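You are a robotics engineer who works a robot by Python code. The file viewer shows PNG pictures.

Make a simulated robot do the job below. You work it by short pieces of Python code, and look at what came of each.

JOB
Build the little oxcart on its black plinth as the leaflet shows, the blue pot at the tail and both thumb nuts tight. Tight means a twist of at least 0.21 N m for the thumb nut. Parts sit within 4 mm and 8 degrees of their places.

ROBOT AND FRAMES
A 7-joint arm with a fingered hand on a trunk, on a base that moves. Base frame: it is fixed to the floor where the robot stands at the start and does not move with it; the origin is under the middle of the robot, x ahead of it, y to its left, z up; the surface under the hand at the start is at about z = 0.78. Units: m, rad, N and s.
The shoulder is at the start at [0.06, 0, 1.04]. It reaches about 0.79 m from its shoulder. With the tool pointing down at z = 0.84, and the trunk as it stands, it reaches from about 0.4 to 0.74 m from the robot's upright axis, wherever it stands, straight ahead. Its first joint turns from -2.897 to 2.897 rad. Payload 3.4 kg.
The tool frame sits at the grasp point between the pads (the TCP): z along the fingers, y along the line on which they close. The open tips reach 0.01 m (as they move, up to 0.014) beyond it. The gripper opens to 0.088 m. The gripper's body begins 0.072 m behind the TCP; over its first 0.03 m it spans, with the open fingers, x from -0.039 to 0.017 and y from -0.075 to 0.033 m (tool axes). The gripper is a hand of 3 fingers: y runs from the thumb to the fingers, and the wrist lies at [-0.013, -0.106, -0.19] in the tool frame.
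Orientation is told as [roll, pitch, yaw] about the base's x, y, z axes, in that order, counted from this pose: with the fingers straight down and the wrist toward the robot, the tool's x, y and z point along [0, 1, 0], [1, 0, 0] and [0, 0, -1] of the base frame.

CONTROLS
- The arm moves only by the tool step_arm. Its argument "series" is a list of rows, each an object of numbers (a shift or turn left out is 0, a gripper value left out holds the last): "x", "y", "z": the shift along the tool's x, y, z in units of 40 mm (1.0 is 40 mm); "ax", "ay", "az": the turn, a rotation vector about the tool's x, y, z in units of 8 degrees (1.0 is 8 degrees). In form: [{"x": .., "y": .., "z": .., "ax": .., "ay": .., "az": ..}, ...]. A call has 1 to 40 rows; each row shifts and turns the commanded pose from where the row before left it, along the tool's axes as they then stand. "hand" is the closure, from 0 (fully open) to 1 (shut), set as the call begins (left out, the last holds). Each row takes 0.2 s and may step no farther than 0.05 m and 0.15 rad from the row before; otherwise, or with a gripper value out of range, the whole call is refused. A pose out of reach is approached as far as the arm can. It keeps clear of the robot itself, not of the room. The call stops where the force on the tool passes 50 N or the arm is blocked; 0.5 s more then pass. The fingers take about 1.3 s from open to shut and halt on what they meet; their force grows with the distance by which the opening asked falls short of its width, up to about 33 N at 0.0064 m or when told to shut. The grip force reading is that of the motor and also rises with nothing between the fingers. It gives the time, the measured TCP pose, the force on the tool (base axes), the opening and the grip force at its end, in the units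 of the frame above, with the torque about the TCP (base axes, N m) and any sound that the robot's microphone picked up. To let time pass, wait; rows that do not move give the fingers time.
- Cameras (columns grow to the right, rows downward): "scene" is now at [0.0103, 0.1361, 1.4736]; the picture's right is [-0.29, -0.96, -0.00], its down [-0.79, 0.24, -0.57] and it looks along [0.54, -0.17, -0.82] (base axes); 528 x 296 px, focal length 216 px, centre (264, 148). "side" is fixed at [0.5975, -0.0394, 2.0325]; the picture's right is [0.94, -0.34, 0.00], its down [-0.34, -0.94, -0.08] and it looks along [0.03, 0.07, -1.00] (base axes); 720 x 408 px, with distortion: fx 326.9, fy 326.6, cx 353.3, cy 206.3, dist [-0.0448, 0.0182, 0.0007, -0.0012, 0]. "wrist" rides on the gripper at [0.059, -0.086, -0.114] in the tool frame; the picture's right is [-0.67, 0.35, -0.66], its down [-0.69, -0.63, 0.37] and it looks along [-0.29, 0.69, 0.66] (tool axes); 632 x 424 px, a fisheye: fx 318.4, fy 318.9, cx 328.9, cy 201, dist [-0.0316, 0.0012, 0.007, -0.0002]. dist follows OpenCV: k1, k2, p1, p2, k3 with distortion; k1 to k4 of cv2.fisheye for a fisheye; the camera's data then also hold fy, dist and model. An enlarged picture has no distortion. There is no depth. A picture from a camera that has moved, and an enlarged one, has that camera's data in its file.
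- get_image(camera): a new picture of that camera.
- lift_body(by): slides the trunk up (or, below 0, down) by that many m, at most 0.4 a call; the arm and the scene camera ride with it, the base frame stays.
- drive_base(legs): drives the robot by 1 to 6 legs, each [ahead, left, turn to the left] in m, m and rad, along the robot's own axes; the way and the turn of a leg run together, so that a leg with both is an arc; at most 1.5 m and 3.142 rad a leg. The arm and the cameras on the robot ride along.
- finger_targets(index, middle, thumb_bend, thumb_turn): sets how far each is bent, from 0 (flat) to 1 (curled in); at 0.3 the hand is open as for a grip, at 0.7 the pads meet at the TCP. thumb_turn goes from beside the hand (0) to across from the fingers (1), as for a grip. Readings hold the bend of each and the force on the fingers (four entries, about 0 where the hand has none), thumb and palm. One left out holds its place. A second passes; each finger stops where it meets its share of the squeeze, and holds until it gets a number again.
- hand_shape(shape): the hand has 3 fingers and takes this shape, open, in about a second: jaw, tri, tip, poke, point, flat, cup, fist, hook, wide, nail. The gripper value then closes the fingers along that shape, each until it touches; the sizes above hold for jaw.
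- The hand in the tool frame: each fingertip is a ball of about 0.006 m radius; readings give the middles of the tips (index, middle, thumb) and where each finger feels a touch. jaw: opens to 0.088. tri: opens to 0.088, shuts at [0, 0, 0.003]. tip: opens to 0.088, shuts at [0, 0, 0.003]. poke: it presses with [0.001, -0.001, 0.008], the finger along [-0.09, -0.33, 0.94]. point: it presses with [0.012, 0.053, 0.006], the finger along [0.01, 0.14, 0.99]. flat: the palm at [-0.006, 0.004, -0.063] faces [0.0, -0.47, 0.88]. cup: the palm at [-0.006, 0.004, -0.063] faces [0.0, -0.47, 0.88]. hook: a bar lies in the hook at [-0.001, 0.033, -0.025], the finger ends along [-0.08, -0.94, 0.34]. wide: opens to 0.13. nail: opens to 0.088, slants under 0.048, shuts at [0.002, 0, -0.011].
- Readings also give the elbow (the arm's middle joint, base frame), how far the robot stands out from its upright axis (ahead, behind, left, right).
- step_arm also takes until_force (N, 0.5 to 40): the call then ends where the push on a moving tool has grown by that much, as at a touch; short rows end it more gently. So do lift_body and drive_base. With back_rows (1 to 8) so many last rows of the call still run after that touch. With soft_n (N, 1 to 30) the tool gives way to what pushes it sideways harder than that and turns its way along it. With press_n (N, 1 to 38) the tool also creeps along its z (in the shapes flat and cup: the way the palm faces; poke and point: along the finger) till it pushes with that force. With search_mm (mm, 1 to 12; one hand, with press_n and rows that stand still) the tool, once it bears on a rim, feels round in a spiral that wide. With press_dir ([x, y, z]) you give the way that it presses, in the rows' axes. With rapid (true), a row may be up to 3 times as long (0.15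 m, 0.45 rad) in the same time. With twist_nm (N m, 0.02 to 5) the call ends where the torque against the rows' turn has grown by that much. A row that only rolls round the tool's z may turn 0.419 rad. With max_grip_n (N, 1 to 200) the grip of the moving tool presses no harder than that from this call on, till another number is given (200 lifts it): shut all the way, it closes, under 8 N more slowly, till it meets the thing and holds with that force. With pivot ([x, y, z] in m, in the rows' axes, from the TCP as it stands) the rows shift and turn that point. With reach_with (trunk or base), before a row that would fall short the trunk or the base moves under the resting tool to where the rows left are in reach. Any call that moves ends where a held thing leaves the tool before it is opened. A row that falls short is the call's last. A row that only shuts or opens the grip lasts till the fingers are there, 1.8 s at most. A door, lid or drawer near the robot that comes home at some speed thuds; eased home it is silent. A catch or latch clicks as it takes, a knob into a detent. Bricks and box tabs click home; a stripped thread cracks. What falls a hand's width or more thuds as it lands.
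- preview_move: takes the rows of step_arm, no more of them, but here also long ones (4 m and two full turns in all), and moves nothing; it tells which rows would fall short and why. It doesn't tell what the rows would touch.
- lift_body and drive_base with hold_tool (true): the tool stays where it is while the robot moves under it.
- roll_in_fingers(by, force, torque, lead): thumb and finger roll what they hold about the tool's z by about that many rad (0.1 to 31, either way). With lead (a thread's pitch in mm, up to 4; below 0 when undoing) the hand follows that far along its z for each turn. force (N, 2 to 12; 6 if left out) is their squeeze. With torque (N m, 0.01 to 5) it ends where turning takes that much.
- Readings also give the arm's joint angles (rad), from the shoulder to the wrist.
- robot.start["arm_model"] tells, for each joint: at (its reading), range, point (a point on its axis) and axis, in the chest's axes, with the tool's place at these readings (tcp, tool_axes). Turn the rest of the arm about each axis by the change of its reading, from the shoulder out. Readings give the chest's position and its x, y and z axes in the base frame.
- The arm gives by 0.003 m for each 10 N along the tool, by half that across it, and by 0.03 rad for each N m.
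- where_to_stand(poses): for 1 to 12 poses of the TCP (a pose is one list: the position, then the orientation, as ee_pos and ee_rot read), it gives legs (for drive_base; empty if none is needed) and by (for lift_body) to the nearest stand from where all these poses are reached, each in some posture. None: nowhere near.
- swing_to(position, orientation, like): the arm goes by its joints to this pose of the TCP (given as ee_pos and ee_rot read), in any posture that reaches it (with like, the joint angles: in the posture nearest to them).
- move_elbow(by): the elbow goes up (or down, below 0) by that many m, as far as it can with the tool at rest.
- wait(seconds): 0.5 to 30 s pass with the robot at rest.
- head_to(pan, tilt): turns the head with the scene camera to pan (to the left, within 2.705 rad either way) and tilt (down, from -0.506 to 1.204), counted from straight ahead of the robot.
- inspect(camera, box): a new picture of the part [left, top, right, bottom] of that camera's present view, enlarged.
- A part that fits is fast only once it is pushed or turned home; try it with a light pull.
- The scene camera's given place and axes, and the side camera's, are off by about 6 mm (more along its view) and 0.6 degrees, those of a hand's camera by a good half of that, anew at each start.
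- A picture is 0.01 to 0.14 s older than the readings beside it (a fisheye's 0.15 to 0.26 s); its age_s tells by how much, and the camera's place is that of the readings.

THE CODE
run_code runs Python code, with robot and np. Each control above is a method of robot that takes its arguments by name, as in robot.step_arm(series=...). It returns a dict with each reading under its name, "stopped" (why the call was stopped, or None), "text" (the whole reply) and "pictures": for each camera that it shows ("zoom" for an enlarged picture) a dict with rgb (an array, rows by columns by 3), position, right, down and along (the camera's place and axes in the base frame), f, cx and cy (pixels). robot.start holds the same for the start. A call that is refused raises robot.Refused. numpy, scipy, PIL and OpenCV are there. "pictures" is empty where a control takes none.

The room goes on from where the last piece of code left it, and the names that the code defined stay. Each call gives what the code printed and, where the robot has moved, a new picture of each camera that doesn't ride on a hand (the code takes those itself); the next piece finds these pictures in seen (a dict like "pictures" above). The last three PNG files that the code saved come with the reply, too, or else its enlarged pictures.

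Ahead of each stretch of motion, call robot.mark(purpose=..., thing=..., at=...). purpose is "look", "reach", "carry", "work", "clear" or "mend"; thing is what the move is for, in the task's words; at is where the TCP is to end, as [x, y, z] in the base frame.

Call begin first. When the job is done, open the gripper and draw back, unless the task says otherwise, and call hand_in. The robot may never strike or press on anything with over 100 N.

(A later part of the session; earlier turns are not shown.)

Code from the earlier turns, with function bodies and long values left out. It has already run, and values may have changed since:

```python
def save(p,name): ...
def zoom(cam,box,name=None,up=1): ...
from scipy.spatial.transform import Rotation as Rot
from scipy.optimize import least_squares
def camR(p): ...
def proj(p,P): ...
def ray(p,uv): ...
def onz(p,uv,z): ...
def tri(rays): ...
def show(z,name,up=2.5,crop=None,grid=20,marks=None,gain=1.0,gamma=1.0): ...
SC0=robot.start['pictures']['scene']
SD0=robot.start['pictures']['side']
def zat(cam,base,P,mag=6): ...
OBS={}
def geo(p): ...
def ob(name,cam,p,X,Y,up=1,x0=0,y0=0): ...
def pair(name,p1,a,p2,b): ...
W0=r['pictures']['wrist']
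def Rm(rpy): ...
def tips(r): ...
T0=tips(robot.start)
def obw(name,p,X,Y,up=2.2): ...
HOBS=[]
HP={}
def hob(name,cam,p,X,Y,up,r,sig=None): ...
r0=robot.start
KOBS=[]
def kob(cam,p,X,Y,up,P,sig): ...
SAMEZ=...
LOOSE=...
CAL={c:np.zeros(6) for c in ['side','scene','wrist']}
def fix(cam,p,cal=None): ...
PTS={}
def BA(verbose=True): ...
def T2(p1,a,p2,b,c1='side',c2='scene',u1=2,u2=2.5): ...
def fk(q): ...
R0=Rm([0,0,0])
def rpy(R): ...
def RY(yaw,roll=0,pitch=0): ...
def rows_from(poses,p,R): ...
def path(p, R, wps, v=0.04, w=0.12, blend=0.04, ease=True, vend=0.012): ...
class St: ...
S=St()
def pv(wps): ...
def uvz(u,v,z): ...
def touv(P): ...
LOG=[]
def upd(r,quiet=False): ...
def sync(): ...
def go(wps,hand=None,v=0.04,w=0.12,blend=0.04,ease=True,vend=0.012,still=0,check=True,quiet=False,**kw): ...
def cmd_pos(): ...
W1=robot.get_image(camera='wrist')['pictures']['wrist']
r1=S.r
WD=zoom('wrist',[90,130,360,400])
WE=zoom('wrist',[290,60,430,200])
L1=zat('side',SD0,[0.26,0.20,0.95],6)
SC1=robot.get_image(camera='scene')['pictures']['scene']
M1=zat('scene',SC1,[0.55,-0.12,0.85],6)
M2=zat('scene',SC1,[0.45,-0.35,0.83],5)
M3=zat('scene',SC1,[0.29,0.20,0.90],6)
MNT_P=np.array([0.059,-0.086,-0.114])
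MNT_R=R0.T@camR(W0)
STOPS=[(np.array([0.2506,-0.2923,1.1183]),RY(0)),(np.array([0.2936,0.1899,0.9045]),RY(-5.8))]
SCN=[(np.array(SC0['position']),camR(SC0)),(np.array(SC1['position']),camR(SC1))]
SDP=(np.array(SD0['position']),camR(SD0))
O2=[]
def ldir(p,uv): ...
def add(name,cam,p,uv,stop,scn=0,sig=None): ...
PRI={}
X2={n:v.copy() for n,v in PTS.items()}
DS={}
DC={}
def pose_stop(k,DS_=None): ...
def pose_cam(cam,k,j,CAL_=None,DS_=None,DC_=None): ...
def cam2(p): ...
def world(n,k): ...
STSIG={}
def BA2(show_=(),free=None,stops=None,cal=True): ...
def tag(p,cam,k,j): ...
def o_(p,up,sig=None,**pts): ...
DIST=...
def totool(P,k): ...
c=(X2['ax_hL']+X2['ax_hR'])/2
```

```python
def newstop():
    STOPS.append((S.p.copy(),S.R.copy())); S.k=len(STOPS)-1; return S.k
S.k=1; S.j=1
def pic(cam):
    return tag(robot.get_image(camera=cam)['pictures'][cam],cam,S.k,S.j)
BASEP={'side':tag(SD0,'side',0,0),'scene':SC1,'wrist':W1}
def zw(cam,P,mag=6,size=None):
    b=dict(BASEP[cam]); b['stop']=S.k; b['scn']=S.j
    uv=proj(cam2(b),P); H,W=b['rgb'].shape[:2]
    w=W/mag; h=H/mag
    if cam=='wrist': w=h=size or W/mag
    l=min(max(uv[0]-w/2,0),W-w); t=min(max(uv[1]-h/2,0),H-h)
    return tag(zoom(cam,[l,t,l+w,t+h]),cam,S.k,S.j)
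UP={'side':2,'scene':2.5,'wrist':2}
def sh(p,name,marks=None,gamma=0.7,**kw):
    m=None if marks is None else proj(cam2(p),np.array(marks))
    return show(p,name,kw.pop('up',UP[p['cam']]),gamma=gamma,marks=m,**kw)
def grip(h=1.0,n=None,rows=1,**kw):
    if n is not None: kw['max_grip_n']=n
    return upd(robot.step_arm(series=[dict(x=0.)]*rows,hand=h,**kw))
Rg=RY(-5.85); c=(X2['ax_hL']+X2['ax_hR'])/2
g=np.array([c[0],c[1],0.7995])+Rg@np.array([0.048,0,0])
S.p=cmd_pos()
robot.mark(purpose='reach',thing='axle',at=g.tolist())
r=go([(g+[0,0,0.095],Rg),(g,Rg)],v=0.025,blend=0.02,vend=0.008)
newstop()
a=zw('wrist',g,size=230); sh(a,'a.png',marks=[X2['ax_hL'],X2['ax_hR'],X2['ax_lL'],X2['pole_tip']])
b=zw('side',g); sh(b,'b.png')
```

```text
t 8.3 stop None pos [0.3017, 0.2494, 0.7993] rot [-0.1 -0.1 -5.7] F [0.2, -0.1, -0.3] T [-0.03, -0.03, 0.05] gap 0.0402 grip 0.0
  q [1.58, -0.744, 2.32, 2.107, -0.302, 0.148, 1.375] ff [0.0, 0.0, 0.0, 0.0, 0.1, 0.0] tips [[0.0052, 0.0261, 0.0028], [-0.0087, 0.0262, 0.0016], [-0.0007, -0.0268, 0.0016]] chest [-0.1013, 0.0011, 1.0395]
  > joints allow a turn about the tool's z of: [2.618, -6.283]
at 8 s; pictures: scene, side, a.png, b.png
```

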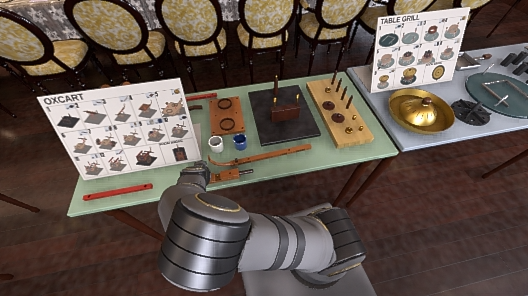

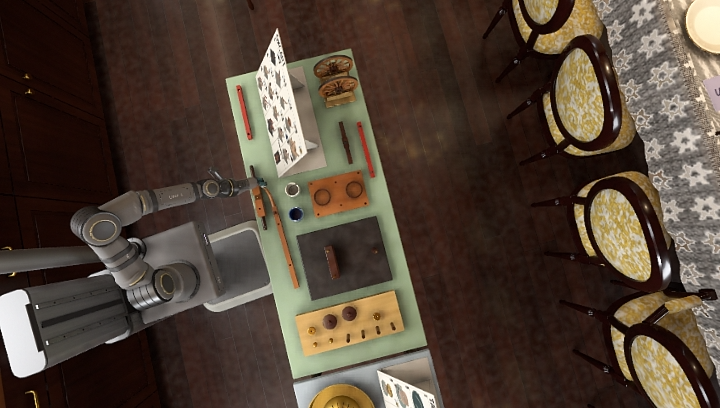

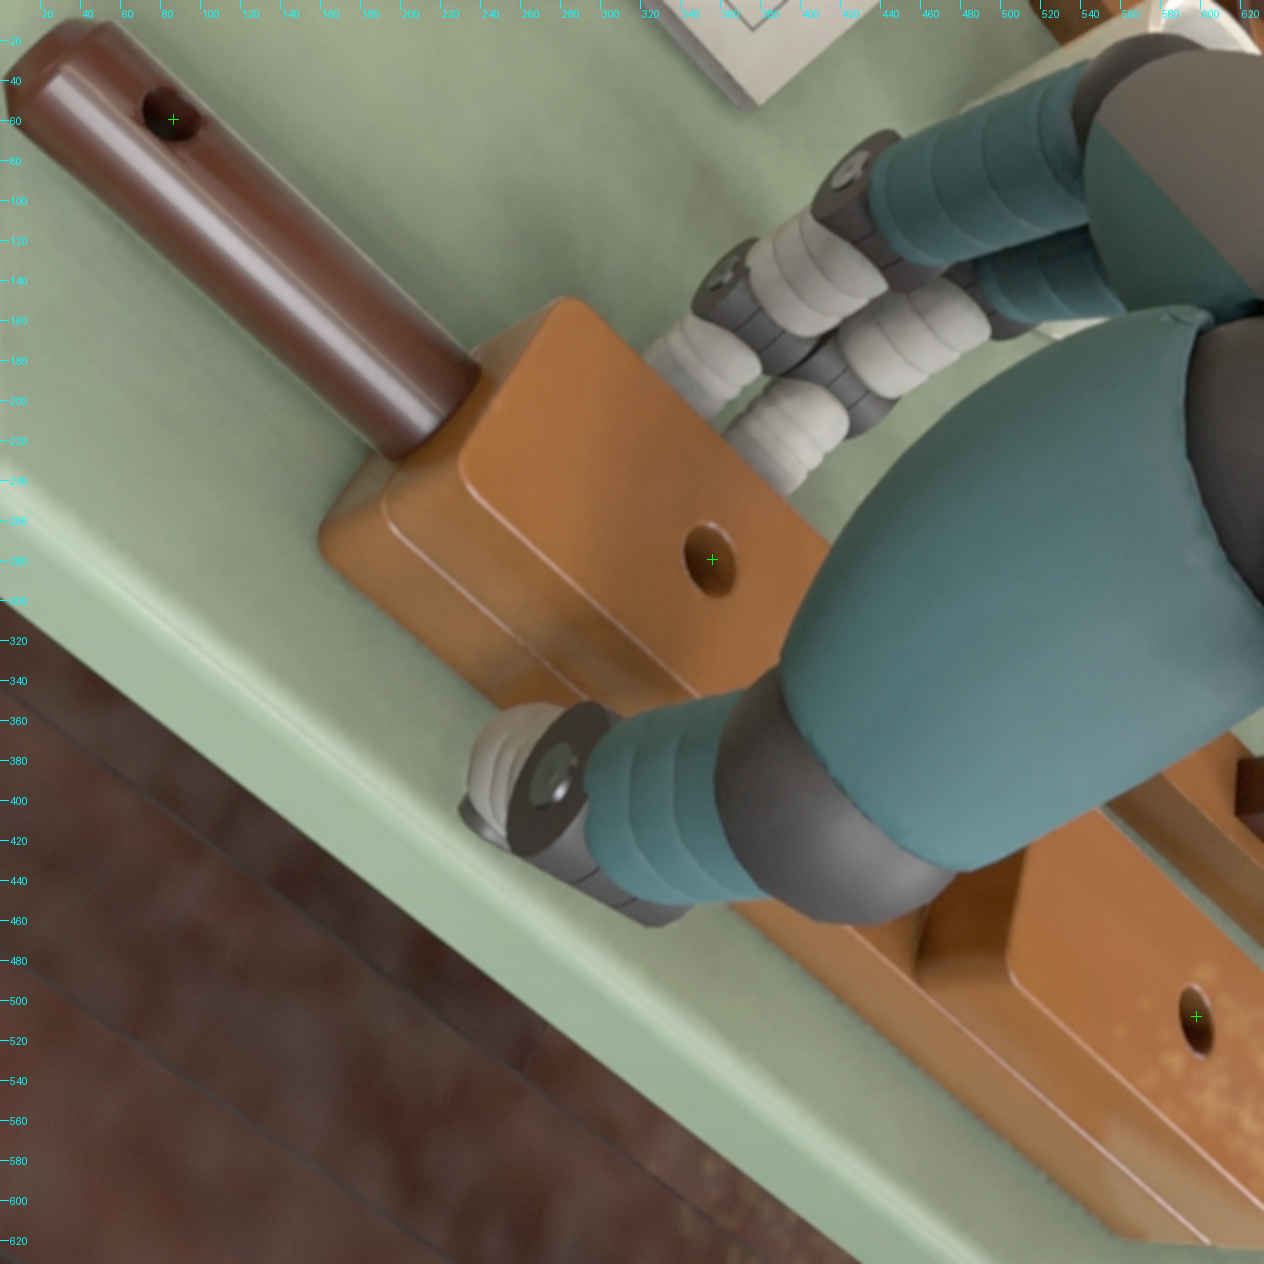

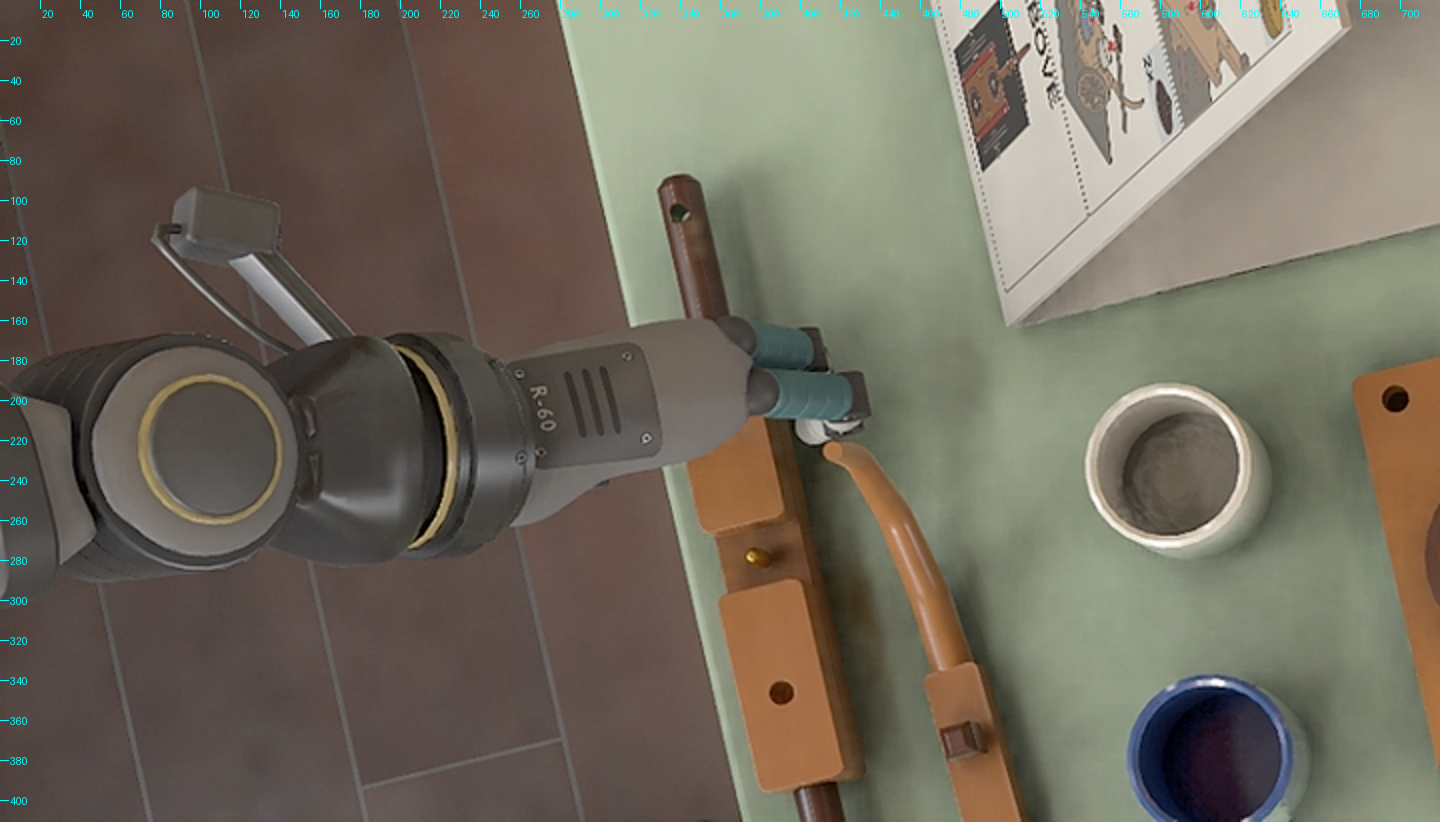

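```python
o_(a,2,0.00015,ax_hL=(709.5,560),ax_hR=(1196,1020)); o_(a,2,ax_lL=(171,114))
o_(b,2,T_screw1=(627,356),T_screw2=(519.5,373.5))
r=grip(1.0,25)
a=zw('wrist',g,size=230); sh(a,'a.png',marks=[X2['ax_hL'],X2['ax_hR'],X2['ax_lL']])
print(r['text'])
```

```text
t 9.7 stop None pos [0.3018, 0.2492, 0.7997] rot [-0.1 -0.1 -5.7] F [-0.1, -0.2, 0.1] T [0.01, 0.0, 0.0] gap 0.0233 grip 25.2
  q [1.58, -0.742, 2.32, 2.107, -0.304, 0.148, 1.375] ff [14.5, 6.6, 0.0, 0.1, 21.1, 0.0] tips [[0.0055, 0.0169, 0.0035], [-0.0096, 0.017, 0.0032], [0.0001, -0.0181, 0.0015]] chest [-0.1012, 0.0011, 1.0395]
  > mean force: [0.15, -0.06, -0.06]
  > touch: [[0.0057, 0.0131, 0.0032], [-0.0107, 0.0133, 0.0035], [-0.0002, -0.0147, 0.0016]]
  > joints allow a turn about the tool's z of: [2.618, -6.283]
time_s: 9.7
ee_pos: [0.3018, 0.2492, 0.7997]
ee_rot: [-0.001, -0.001, -0.1]
contact_force: [-0.1, -0.2, 0.1]
mean force: [0.15, -0.06, -0.06]
torque: [0.01, 0.0, 0.0]
finger_gap: 0.0233
grip_force: 25.2
shape: jaw
bend: [0.61, 0.61, 0.58, 1.0]
finger forces: [14.5, 6.6, 0.0, 0.1, 21.1, 0.0]
fingertips: [[0.0055, 0.0169, 0.0035], [-0.0096, 0.017, 0.0032], [0.0001, -0.0181, 0.0015]]
touch: [[0.0057, 0.0131, 0.0032], [-0.0107, 0.0133, 0.0035], [-0.0002, -0.0147, 0.0016]]
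joint angles: [1.58, -0.742, 2.32, 2.107, -0.304, 0.148, 1.375]
elbow: [-0.0143, 0.1918, 1.2172]
joints allow a turn about the tool's z of: [2.618, -6.283]
trunk travel left (down, up): [-0.513, 0.077]
robot x, y, heading: [-0.0994, 0.0028, -0.0]
stands out: [0.451, 0.245, 0.337, 0.238]
chest position: [-0.1012, 0.0011, 1.0395]
chest axes: [[1.0, 0.0, 0.0005], [0.0, 1.0, -0.0012], [-0.0005, 0.0012, 1.0]]
head pan, tilt: [-0.297, 0.967]
at 10 s; pictures: scene, side, a.png
```

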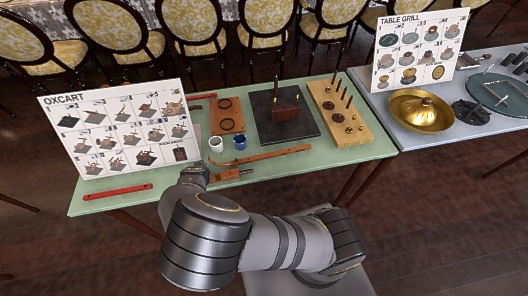

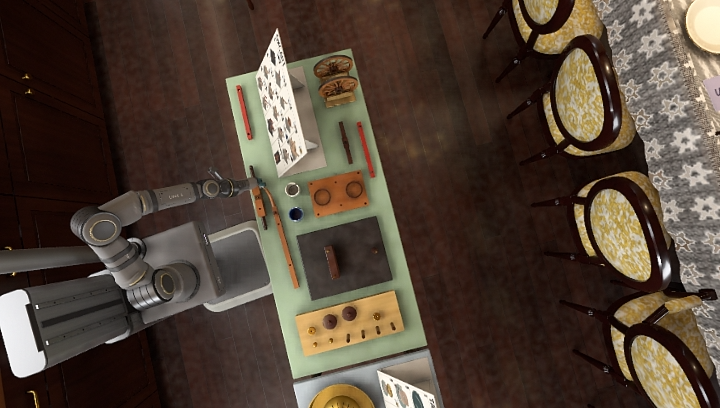

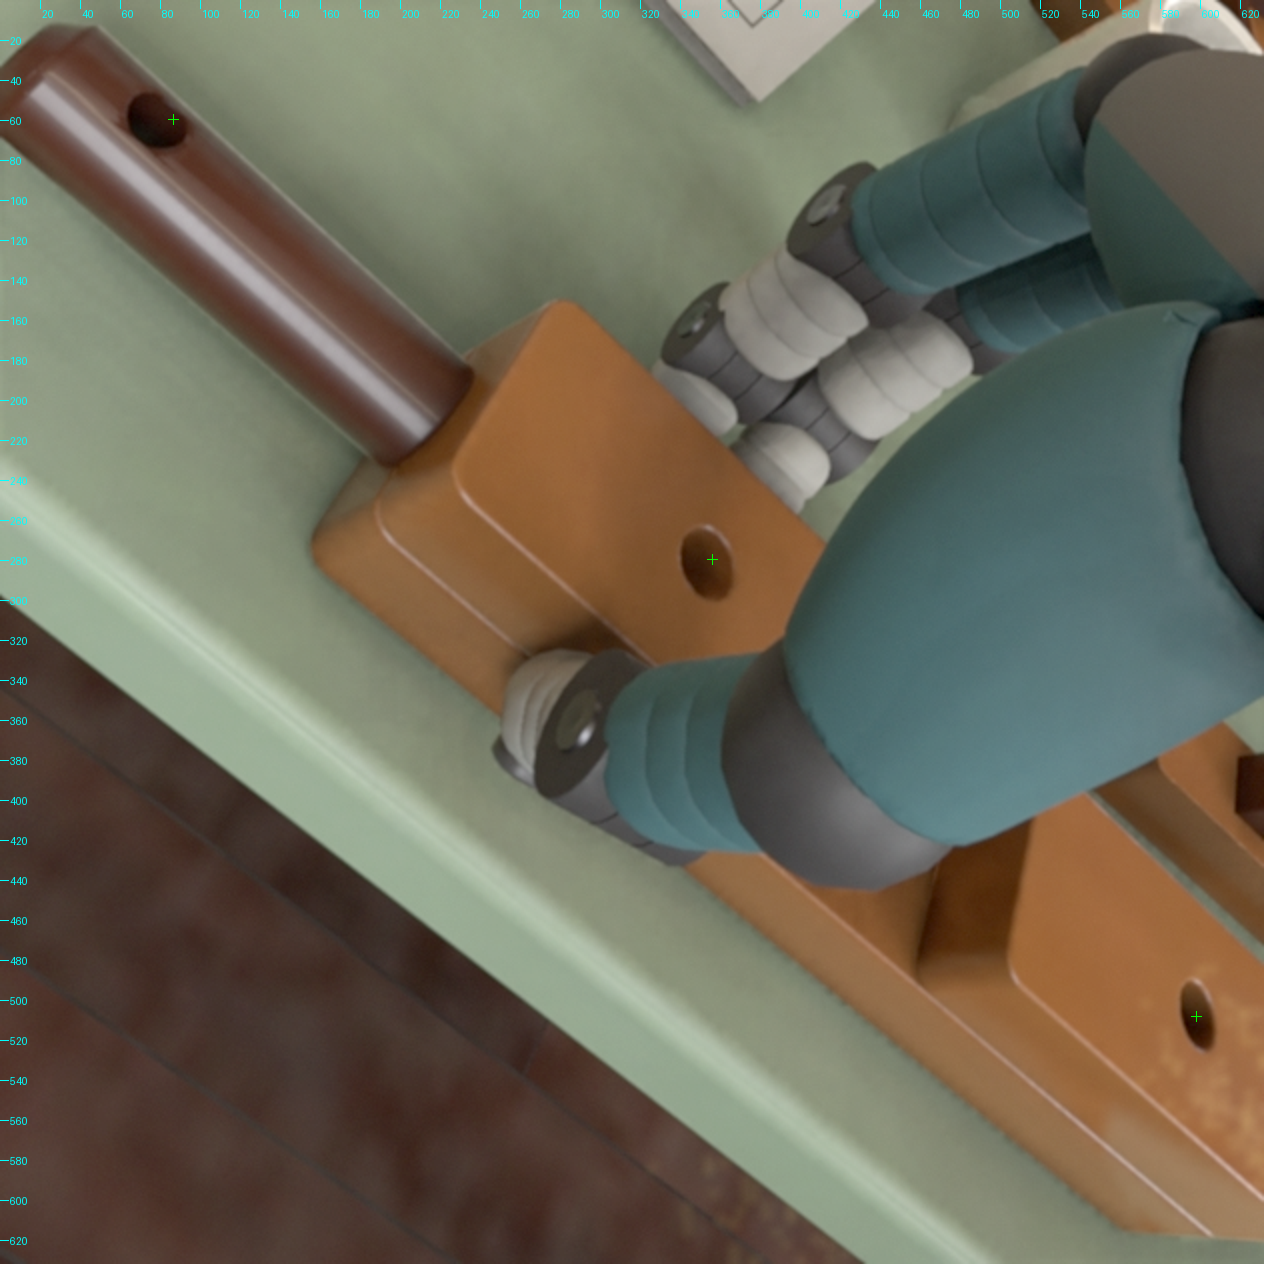

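```python
SCt=(X2['studL_top']+X2['studR_top'])/2; e=X2['studL_top']-X2['studR_top']; CY=np.degrees(np.arctan2(e[1],e[0]))-90; print(SCt,CY)
Rp=RY(CY-0.6)
h=np.array([SCt[0],SCt[1],0.947])+Rp@np.array([0.048,0,0])
robot.mark(purpose='carry',thing='axle',at=[h[0],h[1],0.881])
r=go([(g+[0,0,0.105],Rg),([0.41,0.09,0.975],Rp),(h+[0,0,0.022],Rp),(h,Rp)],v=0.035,blend=0.035,vend=0.008)
newstop()
a=zw('wrist',h+Rp@np.array([-0.01,0,0.02]),size=290); sh(a,'a.png',marks=[X2['studL_top'],X2['studR_top'],X2['post_top']])
b=zw('side',h+[0,-0.04,0]); sh(b,'b.png',marks=[X2['studL_top'],X2['studR_top']])
c=zw('scene',h+[0,-0.04,-0.02]); sh(c,'c.png',marks=[X2['studL_top'],X2['studR_top']])
```

```text
[ 0.4861 -0.1198  0.9192] -5.555166408131939
t 13.9 stop None pos [0.4914, -0.0725, 0.9468] rot [ 0.1 -0.1 -6.2] F [0.4, 0.7, 0.2] T [0.01, 0.02, 0.0] gap 0.0202 grip 25.5
  q [2.651, -0.609, 2.269, 1.635, 0.955, 0.578, -0.712] ff [17.1, 7.1, 0.0, 0.0, 24.2, 0.0] tips [[0.0034, 0.016, 0.0032], [-0.0101, 0.0167, 0.0032], [0.0001, -0.0179, 0.002]] chest [-0.1004, 0.0003, 1.0383]
  > touch: [[0.0033, 0.0129, 0.0034], [-0.0087, 0.0131, 0.0036], [-0.0003, -0.0145, 0.0019]]
  > joints allow a turn about the tool's z of: [1.745, -1.047]
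at 14 s; pictures: scene, side, a.png, b.png, c.png
```

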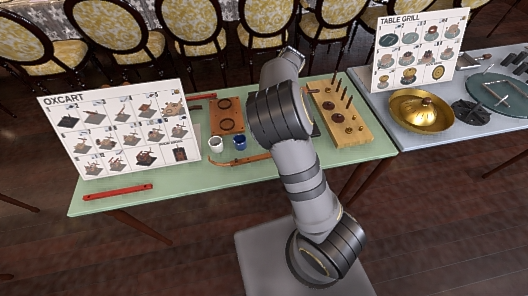

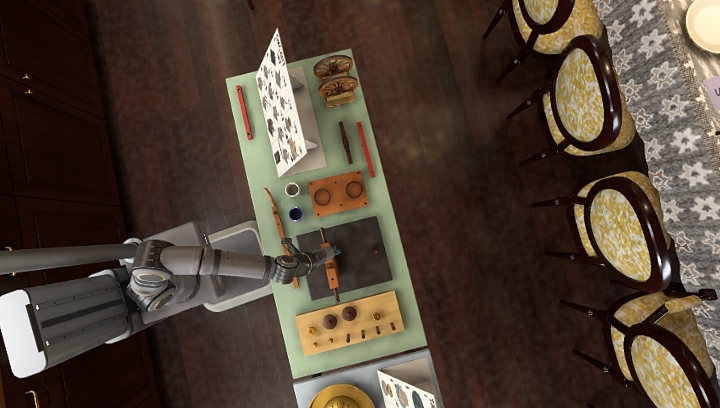

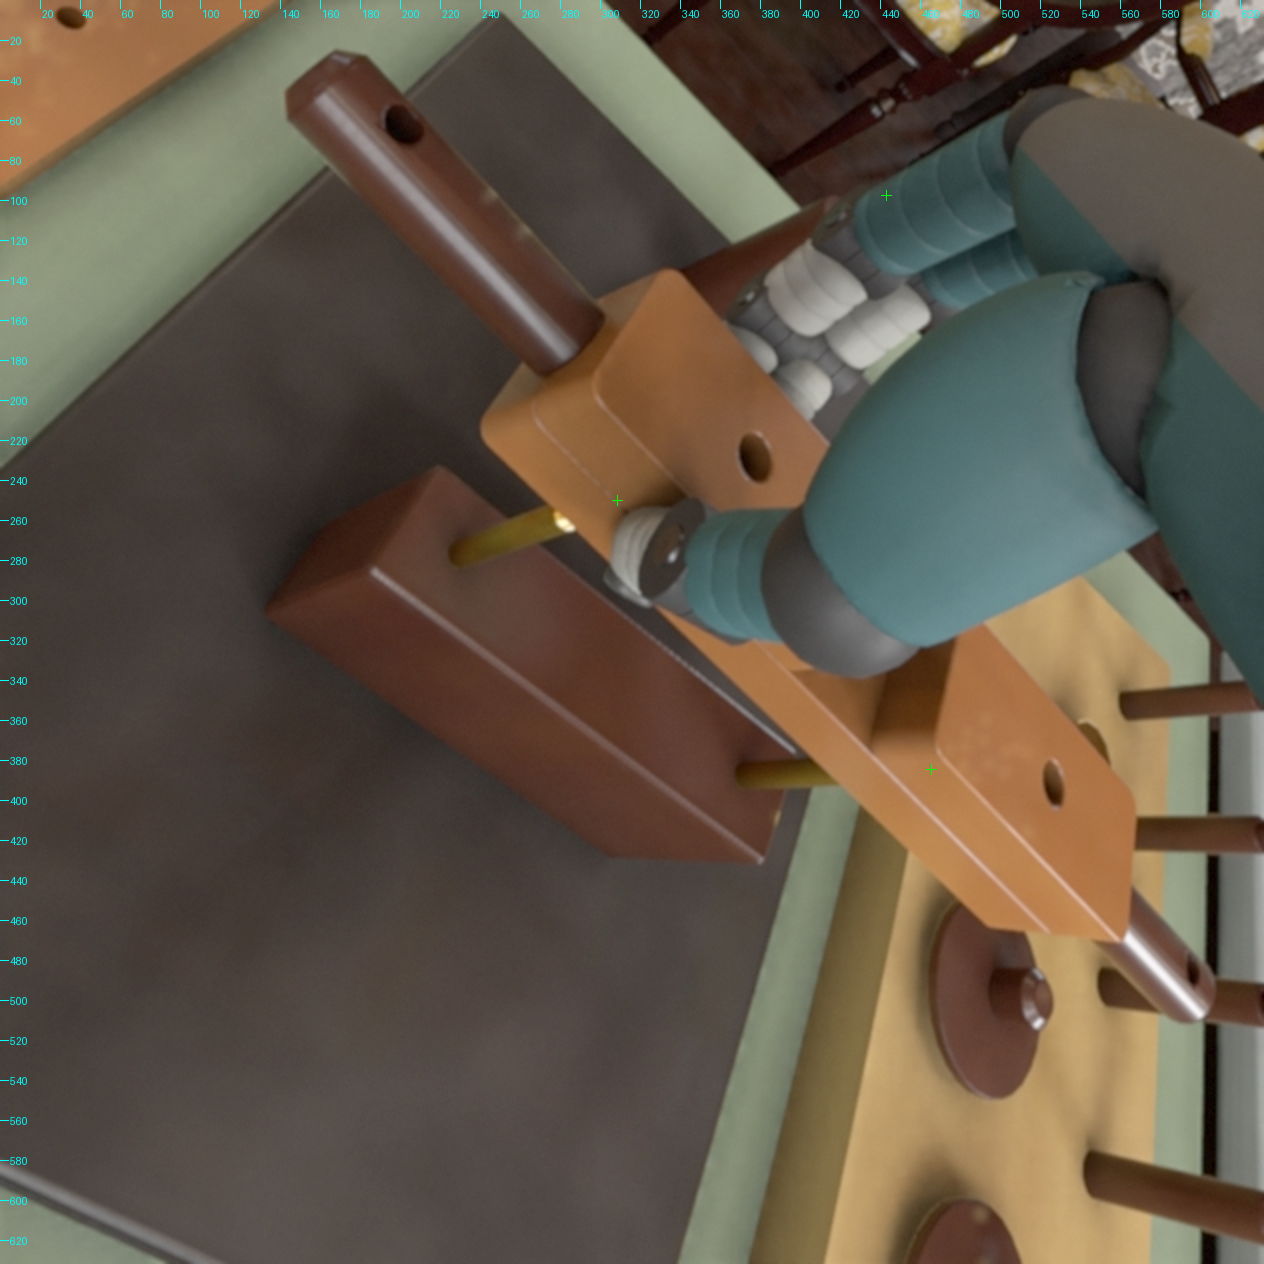

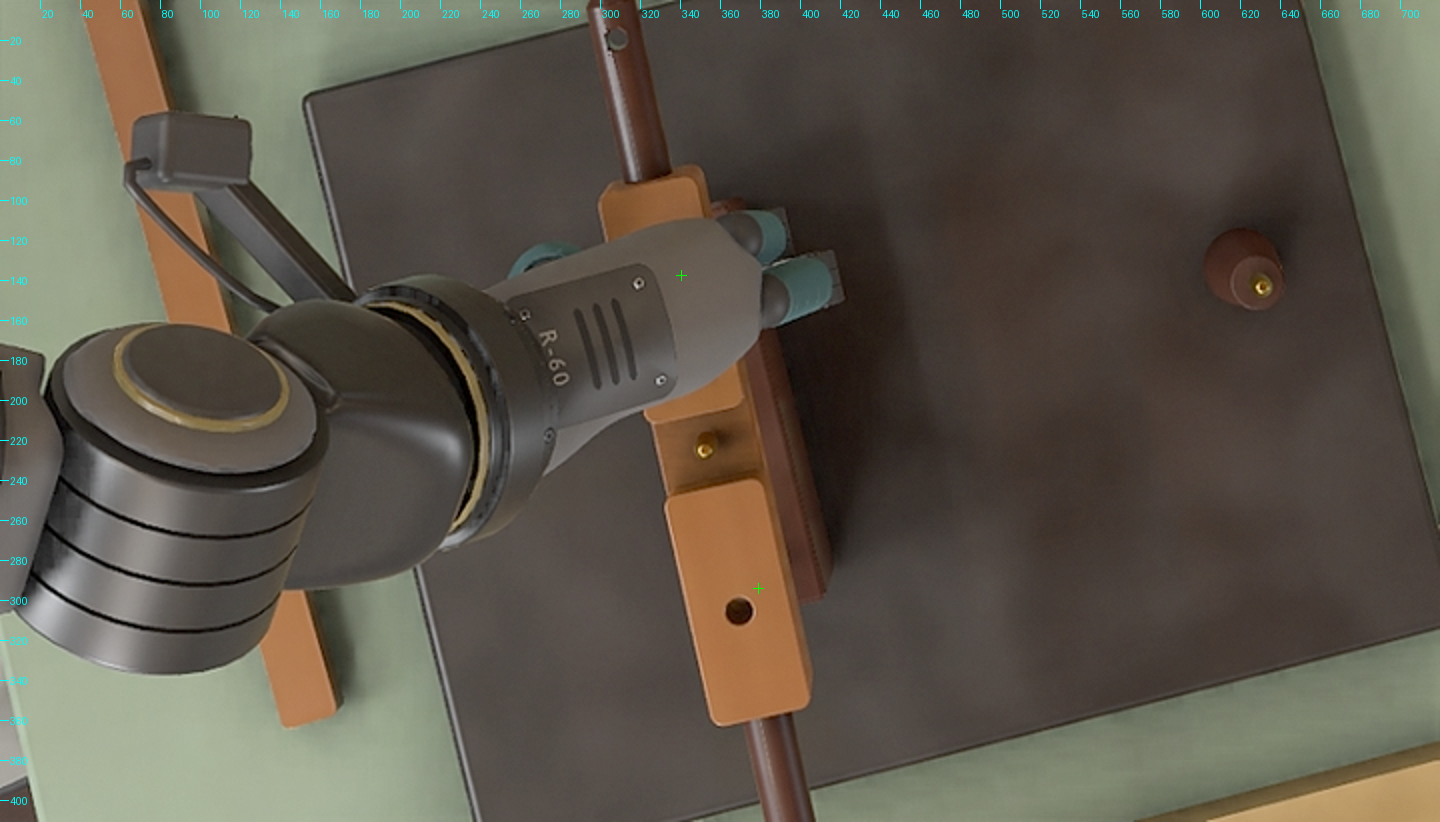

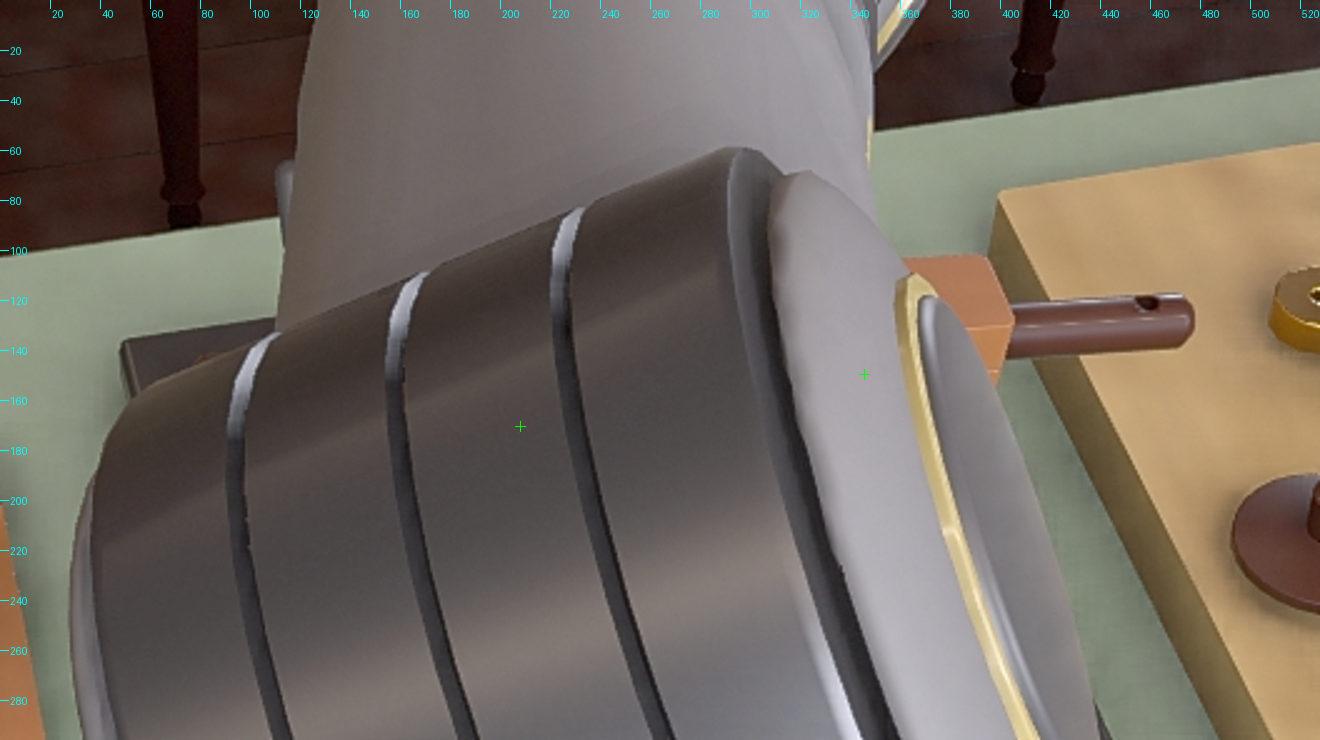

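```python
o_(b,2,T_screw1=(639,283),T_screw2=(524.5,315),post_top=(1263,287))
o_(a,2,0.0005,blk_NR=(762,862),bed_NR=(70,15),lidF=(1039,998))
BA2(['T_screw1'])
def fitpose(model,obs,p0,Rinit,prior=None,verbose=True):
    # obs: (pic,name,X,Y[,sigma]) in shown pixels
    rays=[(ray(cam2(o[0]),np.array(o[2:4],float)/UP[o[0]['cam']]),np.array(model[o[1]],float),o[4] if len(o)>4 else (0.00015 if o[0]['cam']=='wrist' else 0.0003)) for o in obs]
    def res(x):
        R=Rot.from_rotvec(x[:3]).as_matrix()@Rinit; p=p0+x[3:]
        e=[np.cross(p+R@m-o,dd)/s for (o,dd),m,s in rays]
        return np.r_[np.concatenate(e),x/np.array(prior or [.1,.1,.1,.02,.02,.02])]
    s=least_squares(res,np.zeros(6),x_scale=0.001)
    sd=np.sqrt(np.diag(np.linalg.inv(s.jac.T@s.jac)))
    R=Rot.from_rotvec(s.x[:3]).as_matrix()@Rinit; p=p0+s.x[3:]
    if verbose: print('pose',p,'rpy',np.round(Rot.from_matrix(R).as_euler('xyz',degrees=True),2),'res mm',[round(1000*float(np.linalg.norm(np.cross(p+R@m-o,dd))),2) for (o,dd),m,s_ in rays],'sd',np.round(np.degrees(sd[:3]),2),np.round(sd[3:]*1000,2))
    return p,R
def Rz(a): return Rot.from_euler('z',a,degrees=True).as_matrix()
c0=(X2['ax_hL']+X2['ax_hR'])/2
for n in ['ax_hL','ax_hR','ax_lL','ax_lR','ax_pin']: print(n,(X2[n]-c0)@Rz(-5.85))
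AX=dict(hL=[0,0.045,0],hR=[0,-0.045,0],lL=[0,0.115,-0.0073],lR=[0,-0.115,-0.0073],pin=[0,0,-0.0025])
pa,Ra=fitpose(AX,[(a,'hL',755.5,456.5),(a,'hR',1053,782),(a,'lL',404,125,.0003),(a,'lR',1193,969,.0004),(b,'hR',739,611),(b,'pin',705,450),(b,'lL',617,38),(c,'lR',1147,302)],np.array([SCt[0],SCt[1],0.955]),Rz(CY))
print(X2['studL_top'],X2['studR_top']); print(pa+Ra@[0,0.045,-0.028],pa+Ra@[0,-0.045,-0.028])
```

```text
cal {'side': array([-1.3, -0.9, -7.4, -1.8, -0.1,  1.7]), 'scene': array([ 4.1, -8.3, 10.6, -3.8, -1.3, -8.3]), 'wrist': array([ 3.3,  1.5, -1.2, -1. , -2.3, -7.5])}
stops {1: array([ 0.6, -3.4, -1.8, -0.2,  1. ,  0.7]), 2: array([ 0.1, -0. , -0. ,  0.4, -0.1,  0.4]), 3: array([-3.1,  5.4,  6.9, -1. , -0.8, -1.6])}
T_screw1 [ 0.0042  0.0003 -0.0956] [0.1 0.1 0.1 0.1 0.1] sd [0.8 0.8 1. ]
bad [('bed_NR', 'wrist', 3, 74.1)]
ax_hL [-0.0001  0.045  -0.0001]
ax_hR [ 0.0001 -0.045   0.0001]
ax_lL [-0.0002  0.115  -0.0075]
ax_lR [ 0.0001 -0.1148 -0.0068]
ax_pin [ 0.0005 -0.0001 -0.0024]
pose [ 0.4838 -0.1207  0.9502] rpy [ 4.18 -2.14 -7.08] res mm [0.32, 0.19, 0.48, 0.15, 0.55, 0.11, 0.65, 0.23] sd [0.2  1.68 0.09] [0.13 0.13 0.17]
[ 0.4909 -0.0743  0.9199] [ 0.4823 -0.1638  0.9199]
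[ 0.4905 -0.0742  0.9256] [ 0.4797 -0.1633  0.919 ]
at 14 s; pictures: none, as the robot has not moved
```

```python
O2[:]=[o for o in O2 if not(o[0]=='bed_NR' and o[2]==3)]
o_(a,2,0.0005,bed_hR=(70,15))
BA2(['T_screw1','studL_top','studR_top','bed_hR']); 
obsA=[(a,'hL',755.5,456.5),(a,'hR',1053,782),(a,'lL',404,125,.0003),(a,'lR',1193,969,.0004),(b,'hR',739,611),(b,'pin',705,450),(b,'lL',617,38),(c,'lR',1147,302)]
pa,Ra=fitpose(AX,obsA,np.array([SCt[0],SCt[1],0.955]),Rz(CY))
print(pa+Ra@[0,0.045,-0.028],pa+Ra@[0,-0.045,-0.028])
box=[[sx*0.013,sy,sz] for sx in(-1,1) for sy in(-.075,-.0105,.0105,.075) for sz in (0,-0.014,-0.028)]
sh(a,'a.png',marks=[pa+Ra@np.array(m) for m in box]+[np.r_[X2[n][:2],0.8605] for n in('studL_top','studR_top')])
print(r['contact_force'],r['torque'])
```

```text
cal {'side': array([-2.2, -2. , -6.8, -0.7, -0.8,  2.1]), 'scene': array([ 3.3, -7.3, 10.6, -4.4, -1.3, -8.4]), 'wrist': array([ 2.7,  2. ,  1.4, -0.9, -2.4, -7.6])}
stops {1: array([-0.2, -1.9, -0.3, -0.4,  1. ,  0.1]), 2: array([-0.3,  0.3,  0.2,  0.2, -0.1, -0.1]), 3: array([-0.2,  0.5,  0.3, -0.2, -0.6, -0.1])}
studL_top [ 0.4905 -0.0745  0.9193] [0.3 0.3 0.7 0.2] sd [1.  1.  1.1]
studR_top [ 0.4819 -0.164   0.9193] [0.2 0.2 0.3 0.1] sd [1.  1.  1.1]
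bed_hR [0.5837 0.0686 0.7937] [0.2 0.1 0.3 0.1 0.2] sd [0.9 1.  1.1]
T_screw1 [ 0.0042  0.0001 -0.0956] [0.  0.  0.1 0.1 0. ] sd [0.8 0.8 1. ]
pose [ 0.4839 -0.1205  0.9517] rpy [ 4.68  1.56 -7.14] res mm [0.11, 0.21, 0.21, 0.51, 0.45, 0.18, 0.21, 0.43] sd [0.2  1.72 0.1 ] [0.13 0.13 0.17]
[ 0.4891 -0.0737  0.9275] [ 0.4778 -0.1626  0.9201]
[0.4, 0.7, 0.2] [0.01, 0.02, 0.0]
at 14 s; pictures: a.png
```

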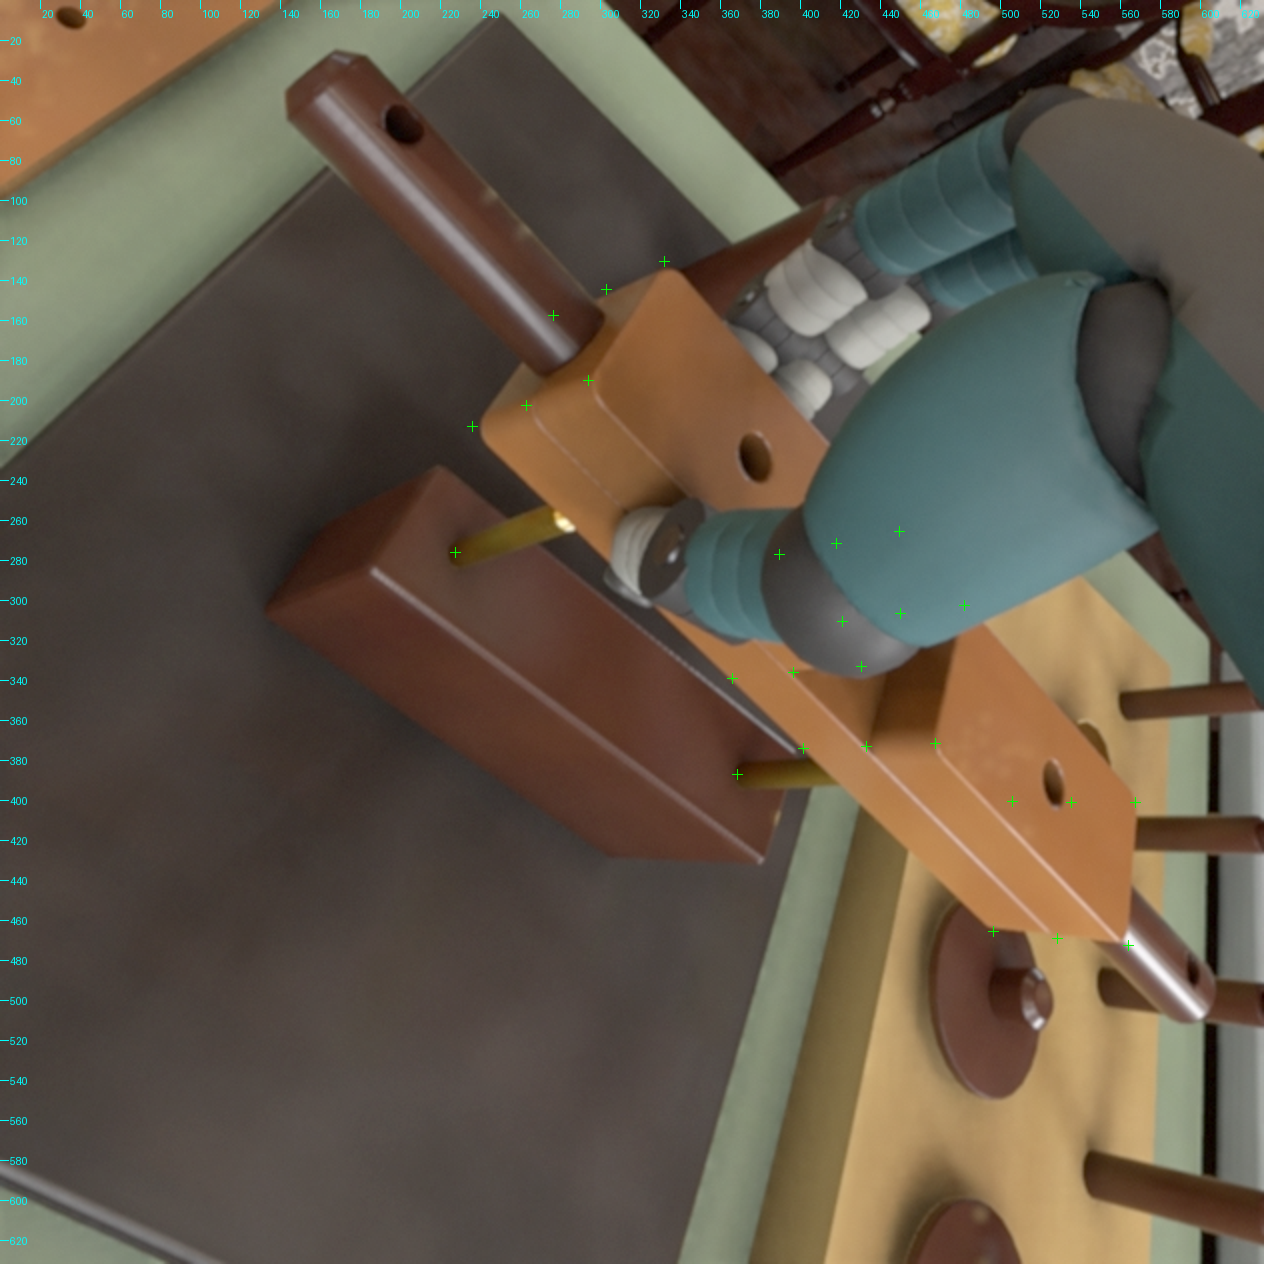

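```python
def fitpose(model,obs,p0,Rinit,prior=None,verbose=True):
    # model entry: point [x,y,z] or line [[..],[..]]
    rays=[(ray(cam2(o[0]),np.array(o[2:4],float)/UP[o[0]['cam']]),np.array(model[o[1]],float),o[4] if len(o)>4 else (0.00015 if o[0]['cam']=='wrist' else 0.0003)) for o in obs]
    def one(p,R,o,dd,m):
        if m.ndim==1: return np.cross(p+R@m-o,dd)
        A=p+R@m[0]; n=np.cross(R@(m[1]-m[0]),dd); n/=np.linalg.norm(n); return np.array([(A-o)@n])
    def res(x):
        R=Rot.from_rotvec(x[:3]).as_matrix()@Rinit; p=p0+x[3:]
        return np.r_[np.concatenate([one(p,R,o,dd,m)/s for (o,dd),m,s in rays]),x/np.array(prior or [.1,.1,.1,.02,.02,.02])]
    s=least_squares(res,np.zeros(6),x_scale=0.001)
    sd=np.sqrt(np.diag(np.linalg.inv(s.jac.T@s.jac)))
    R=Rot.from_rotvec(s.x[:3]).as_matrix()@Rinit; p=p0+s.x[3:]
    if verbose: print('pose',p,'rpy',np.round(Rot.from_matrix(R).as_euler('xyz',degrees=True),2),'res mm',[round(1000*float(np.linalg.norm(one(p,R,o,dd,m))),2) for (o,dd),m,s_ in rays],'sd',np.round(np.degrees(sd[:3]),2),np.round(sd[3:]*1000,2))
    return p,R
AX.update(nt=[[-.013,0,0],[-.013,1,0]],nb=[[-.013,0,-.028],[-.013,1,-.028]],ft=[[.013,0,0],[.013,1,0]])
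obsB=obsA+[(a,'nt',640,441),(a,'nt',1030,846),(a,'nb',530,482),(a,'nb',870,815),(a,'ft',760,362),(a,'ft',1060,712),(b,'nt',686,600),(b,'ft',786,590)]
pa,Ra=fitpose(AX,obsB,np.array([SCt[0],SCt[1],0.955]),Rz(CY))
def hand_for(pobj,Robj,pdes,Rdes):
    # commanded hand pose that brings a held object from its measured pose to the wanted one
    D=Rdes@Robj.T
    return np.array(pdes)+D@(S.p-pobj),D@S.R
SCt=(X2['studL_top']+X2['studR_top'])/2; e=X2['studL_top']-X2['studR_top']; CY=np.degrees(np.arctan2(e[1],e[0]))-90; print(SCt,CY)
hp,hR=hand_for(pa,Ra,[SCt[0],SCt[1],0.9525],Rz(CY)); print(hp,np.degrees(rpy(hR)),S.p)
```

```text
pose [ 0.4837 -0.1203  0.952 ] rpy [ 4.8   0.3  -7.21] res mm [0.02, 0.37, 0.41, 0.58, 0.18, 0.22, 0.45, 0.39, 0.43, 0.12, 0.2, 0.59, 0.73, 0.31, 0.55, 0.67] sd [0.11 0.31 0.08] [0.09 0.12 0.14]
[ 0.4862 -0.1192  0.9193] -5.4945017665426406
[ 0.4923 -0.0714  0.9435] [-4.8071 -0.2142 -4.4169] [ 0.4912 -0.0721  0.947 ]
at 14 s; pictures: none, as the robot has not moved
```

```python
r=go([(hp,hR)],v=0.01,w=0.03,ease=False,still=1)
newstop()
a=zw('wrist',h+Rp@np.array([-0.01,0,0.02]),size=290)
b=zw('side',h+[0,-0.04,0]); c=zw('scene',h+[0,-0.04,-0.02])
pe=np.array([SCt[0],SCt[1],0.9525]); mk=[pe+Rz(CY)@np.array(AX[n]) for n in ['hL','hR','lL','lR','pin']]
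sh(a,'a.png',marks=mk+[X2['blk_NR'],X2['bed_hR']]+[np.r_[X2[n][:2],0.8605] for n in('studL_top','studR_top')]); sh(b,'b.png',marks=mk+[world('T_screw1',S.k),world('T_screw2',S.k)]); sh(c,'c.png',marks=mk)
```

```text
t 15.7 stop None pos [0.4917, -0.0716, 0.9431] rot [-4.9 -0.2 -4.7] F [0.0, -2.5, -1.8] T [-0.01, 0.0, -0.01] gap 0.0198 grip 25.2
  q [2.546, -0.672, 2.157, 1.642, 0.993, 0.571, -0.752] ff [17.5, 6.1, 0.0, 0.2, 23.9, 0.1] tips [[0.0034, 0.016, 0.0032], [-0.0101, 0.0161, 0.0028], [-0.0015, -0.018, 0.0019]] chest [-0.1004, 0.0005, 1.04]
  > touch: [[0.0033, 0.0128, 0.003], [-0.0098, 0.0134, 0.003], [-0.0001, -0.0146, 0.002]]
  > joints allow a turn about the tool's z of: [1.92, -1.047]
at 16 s; pictures: scene, side, a.png, b.png, c.png
```

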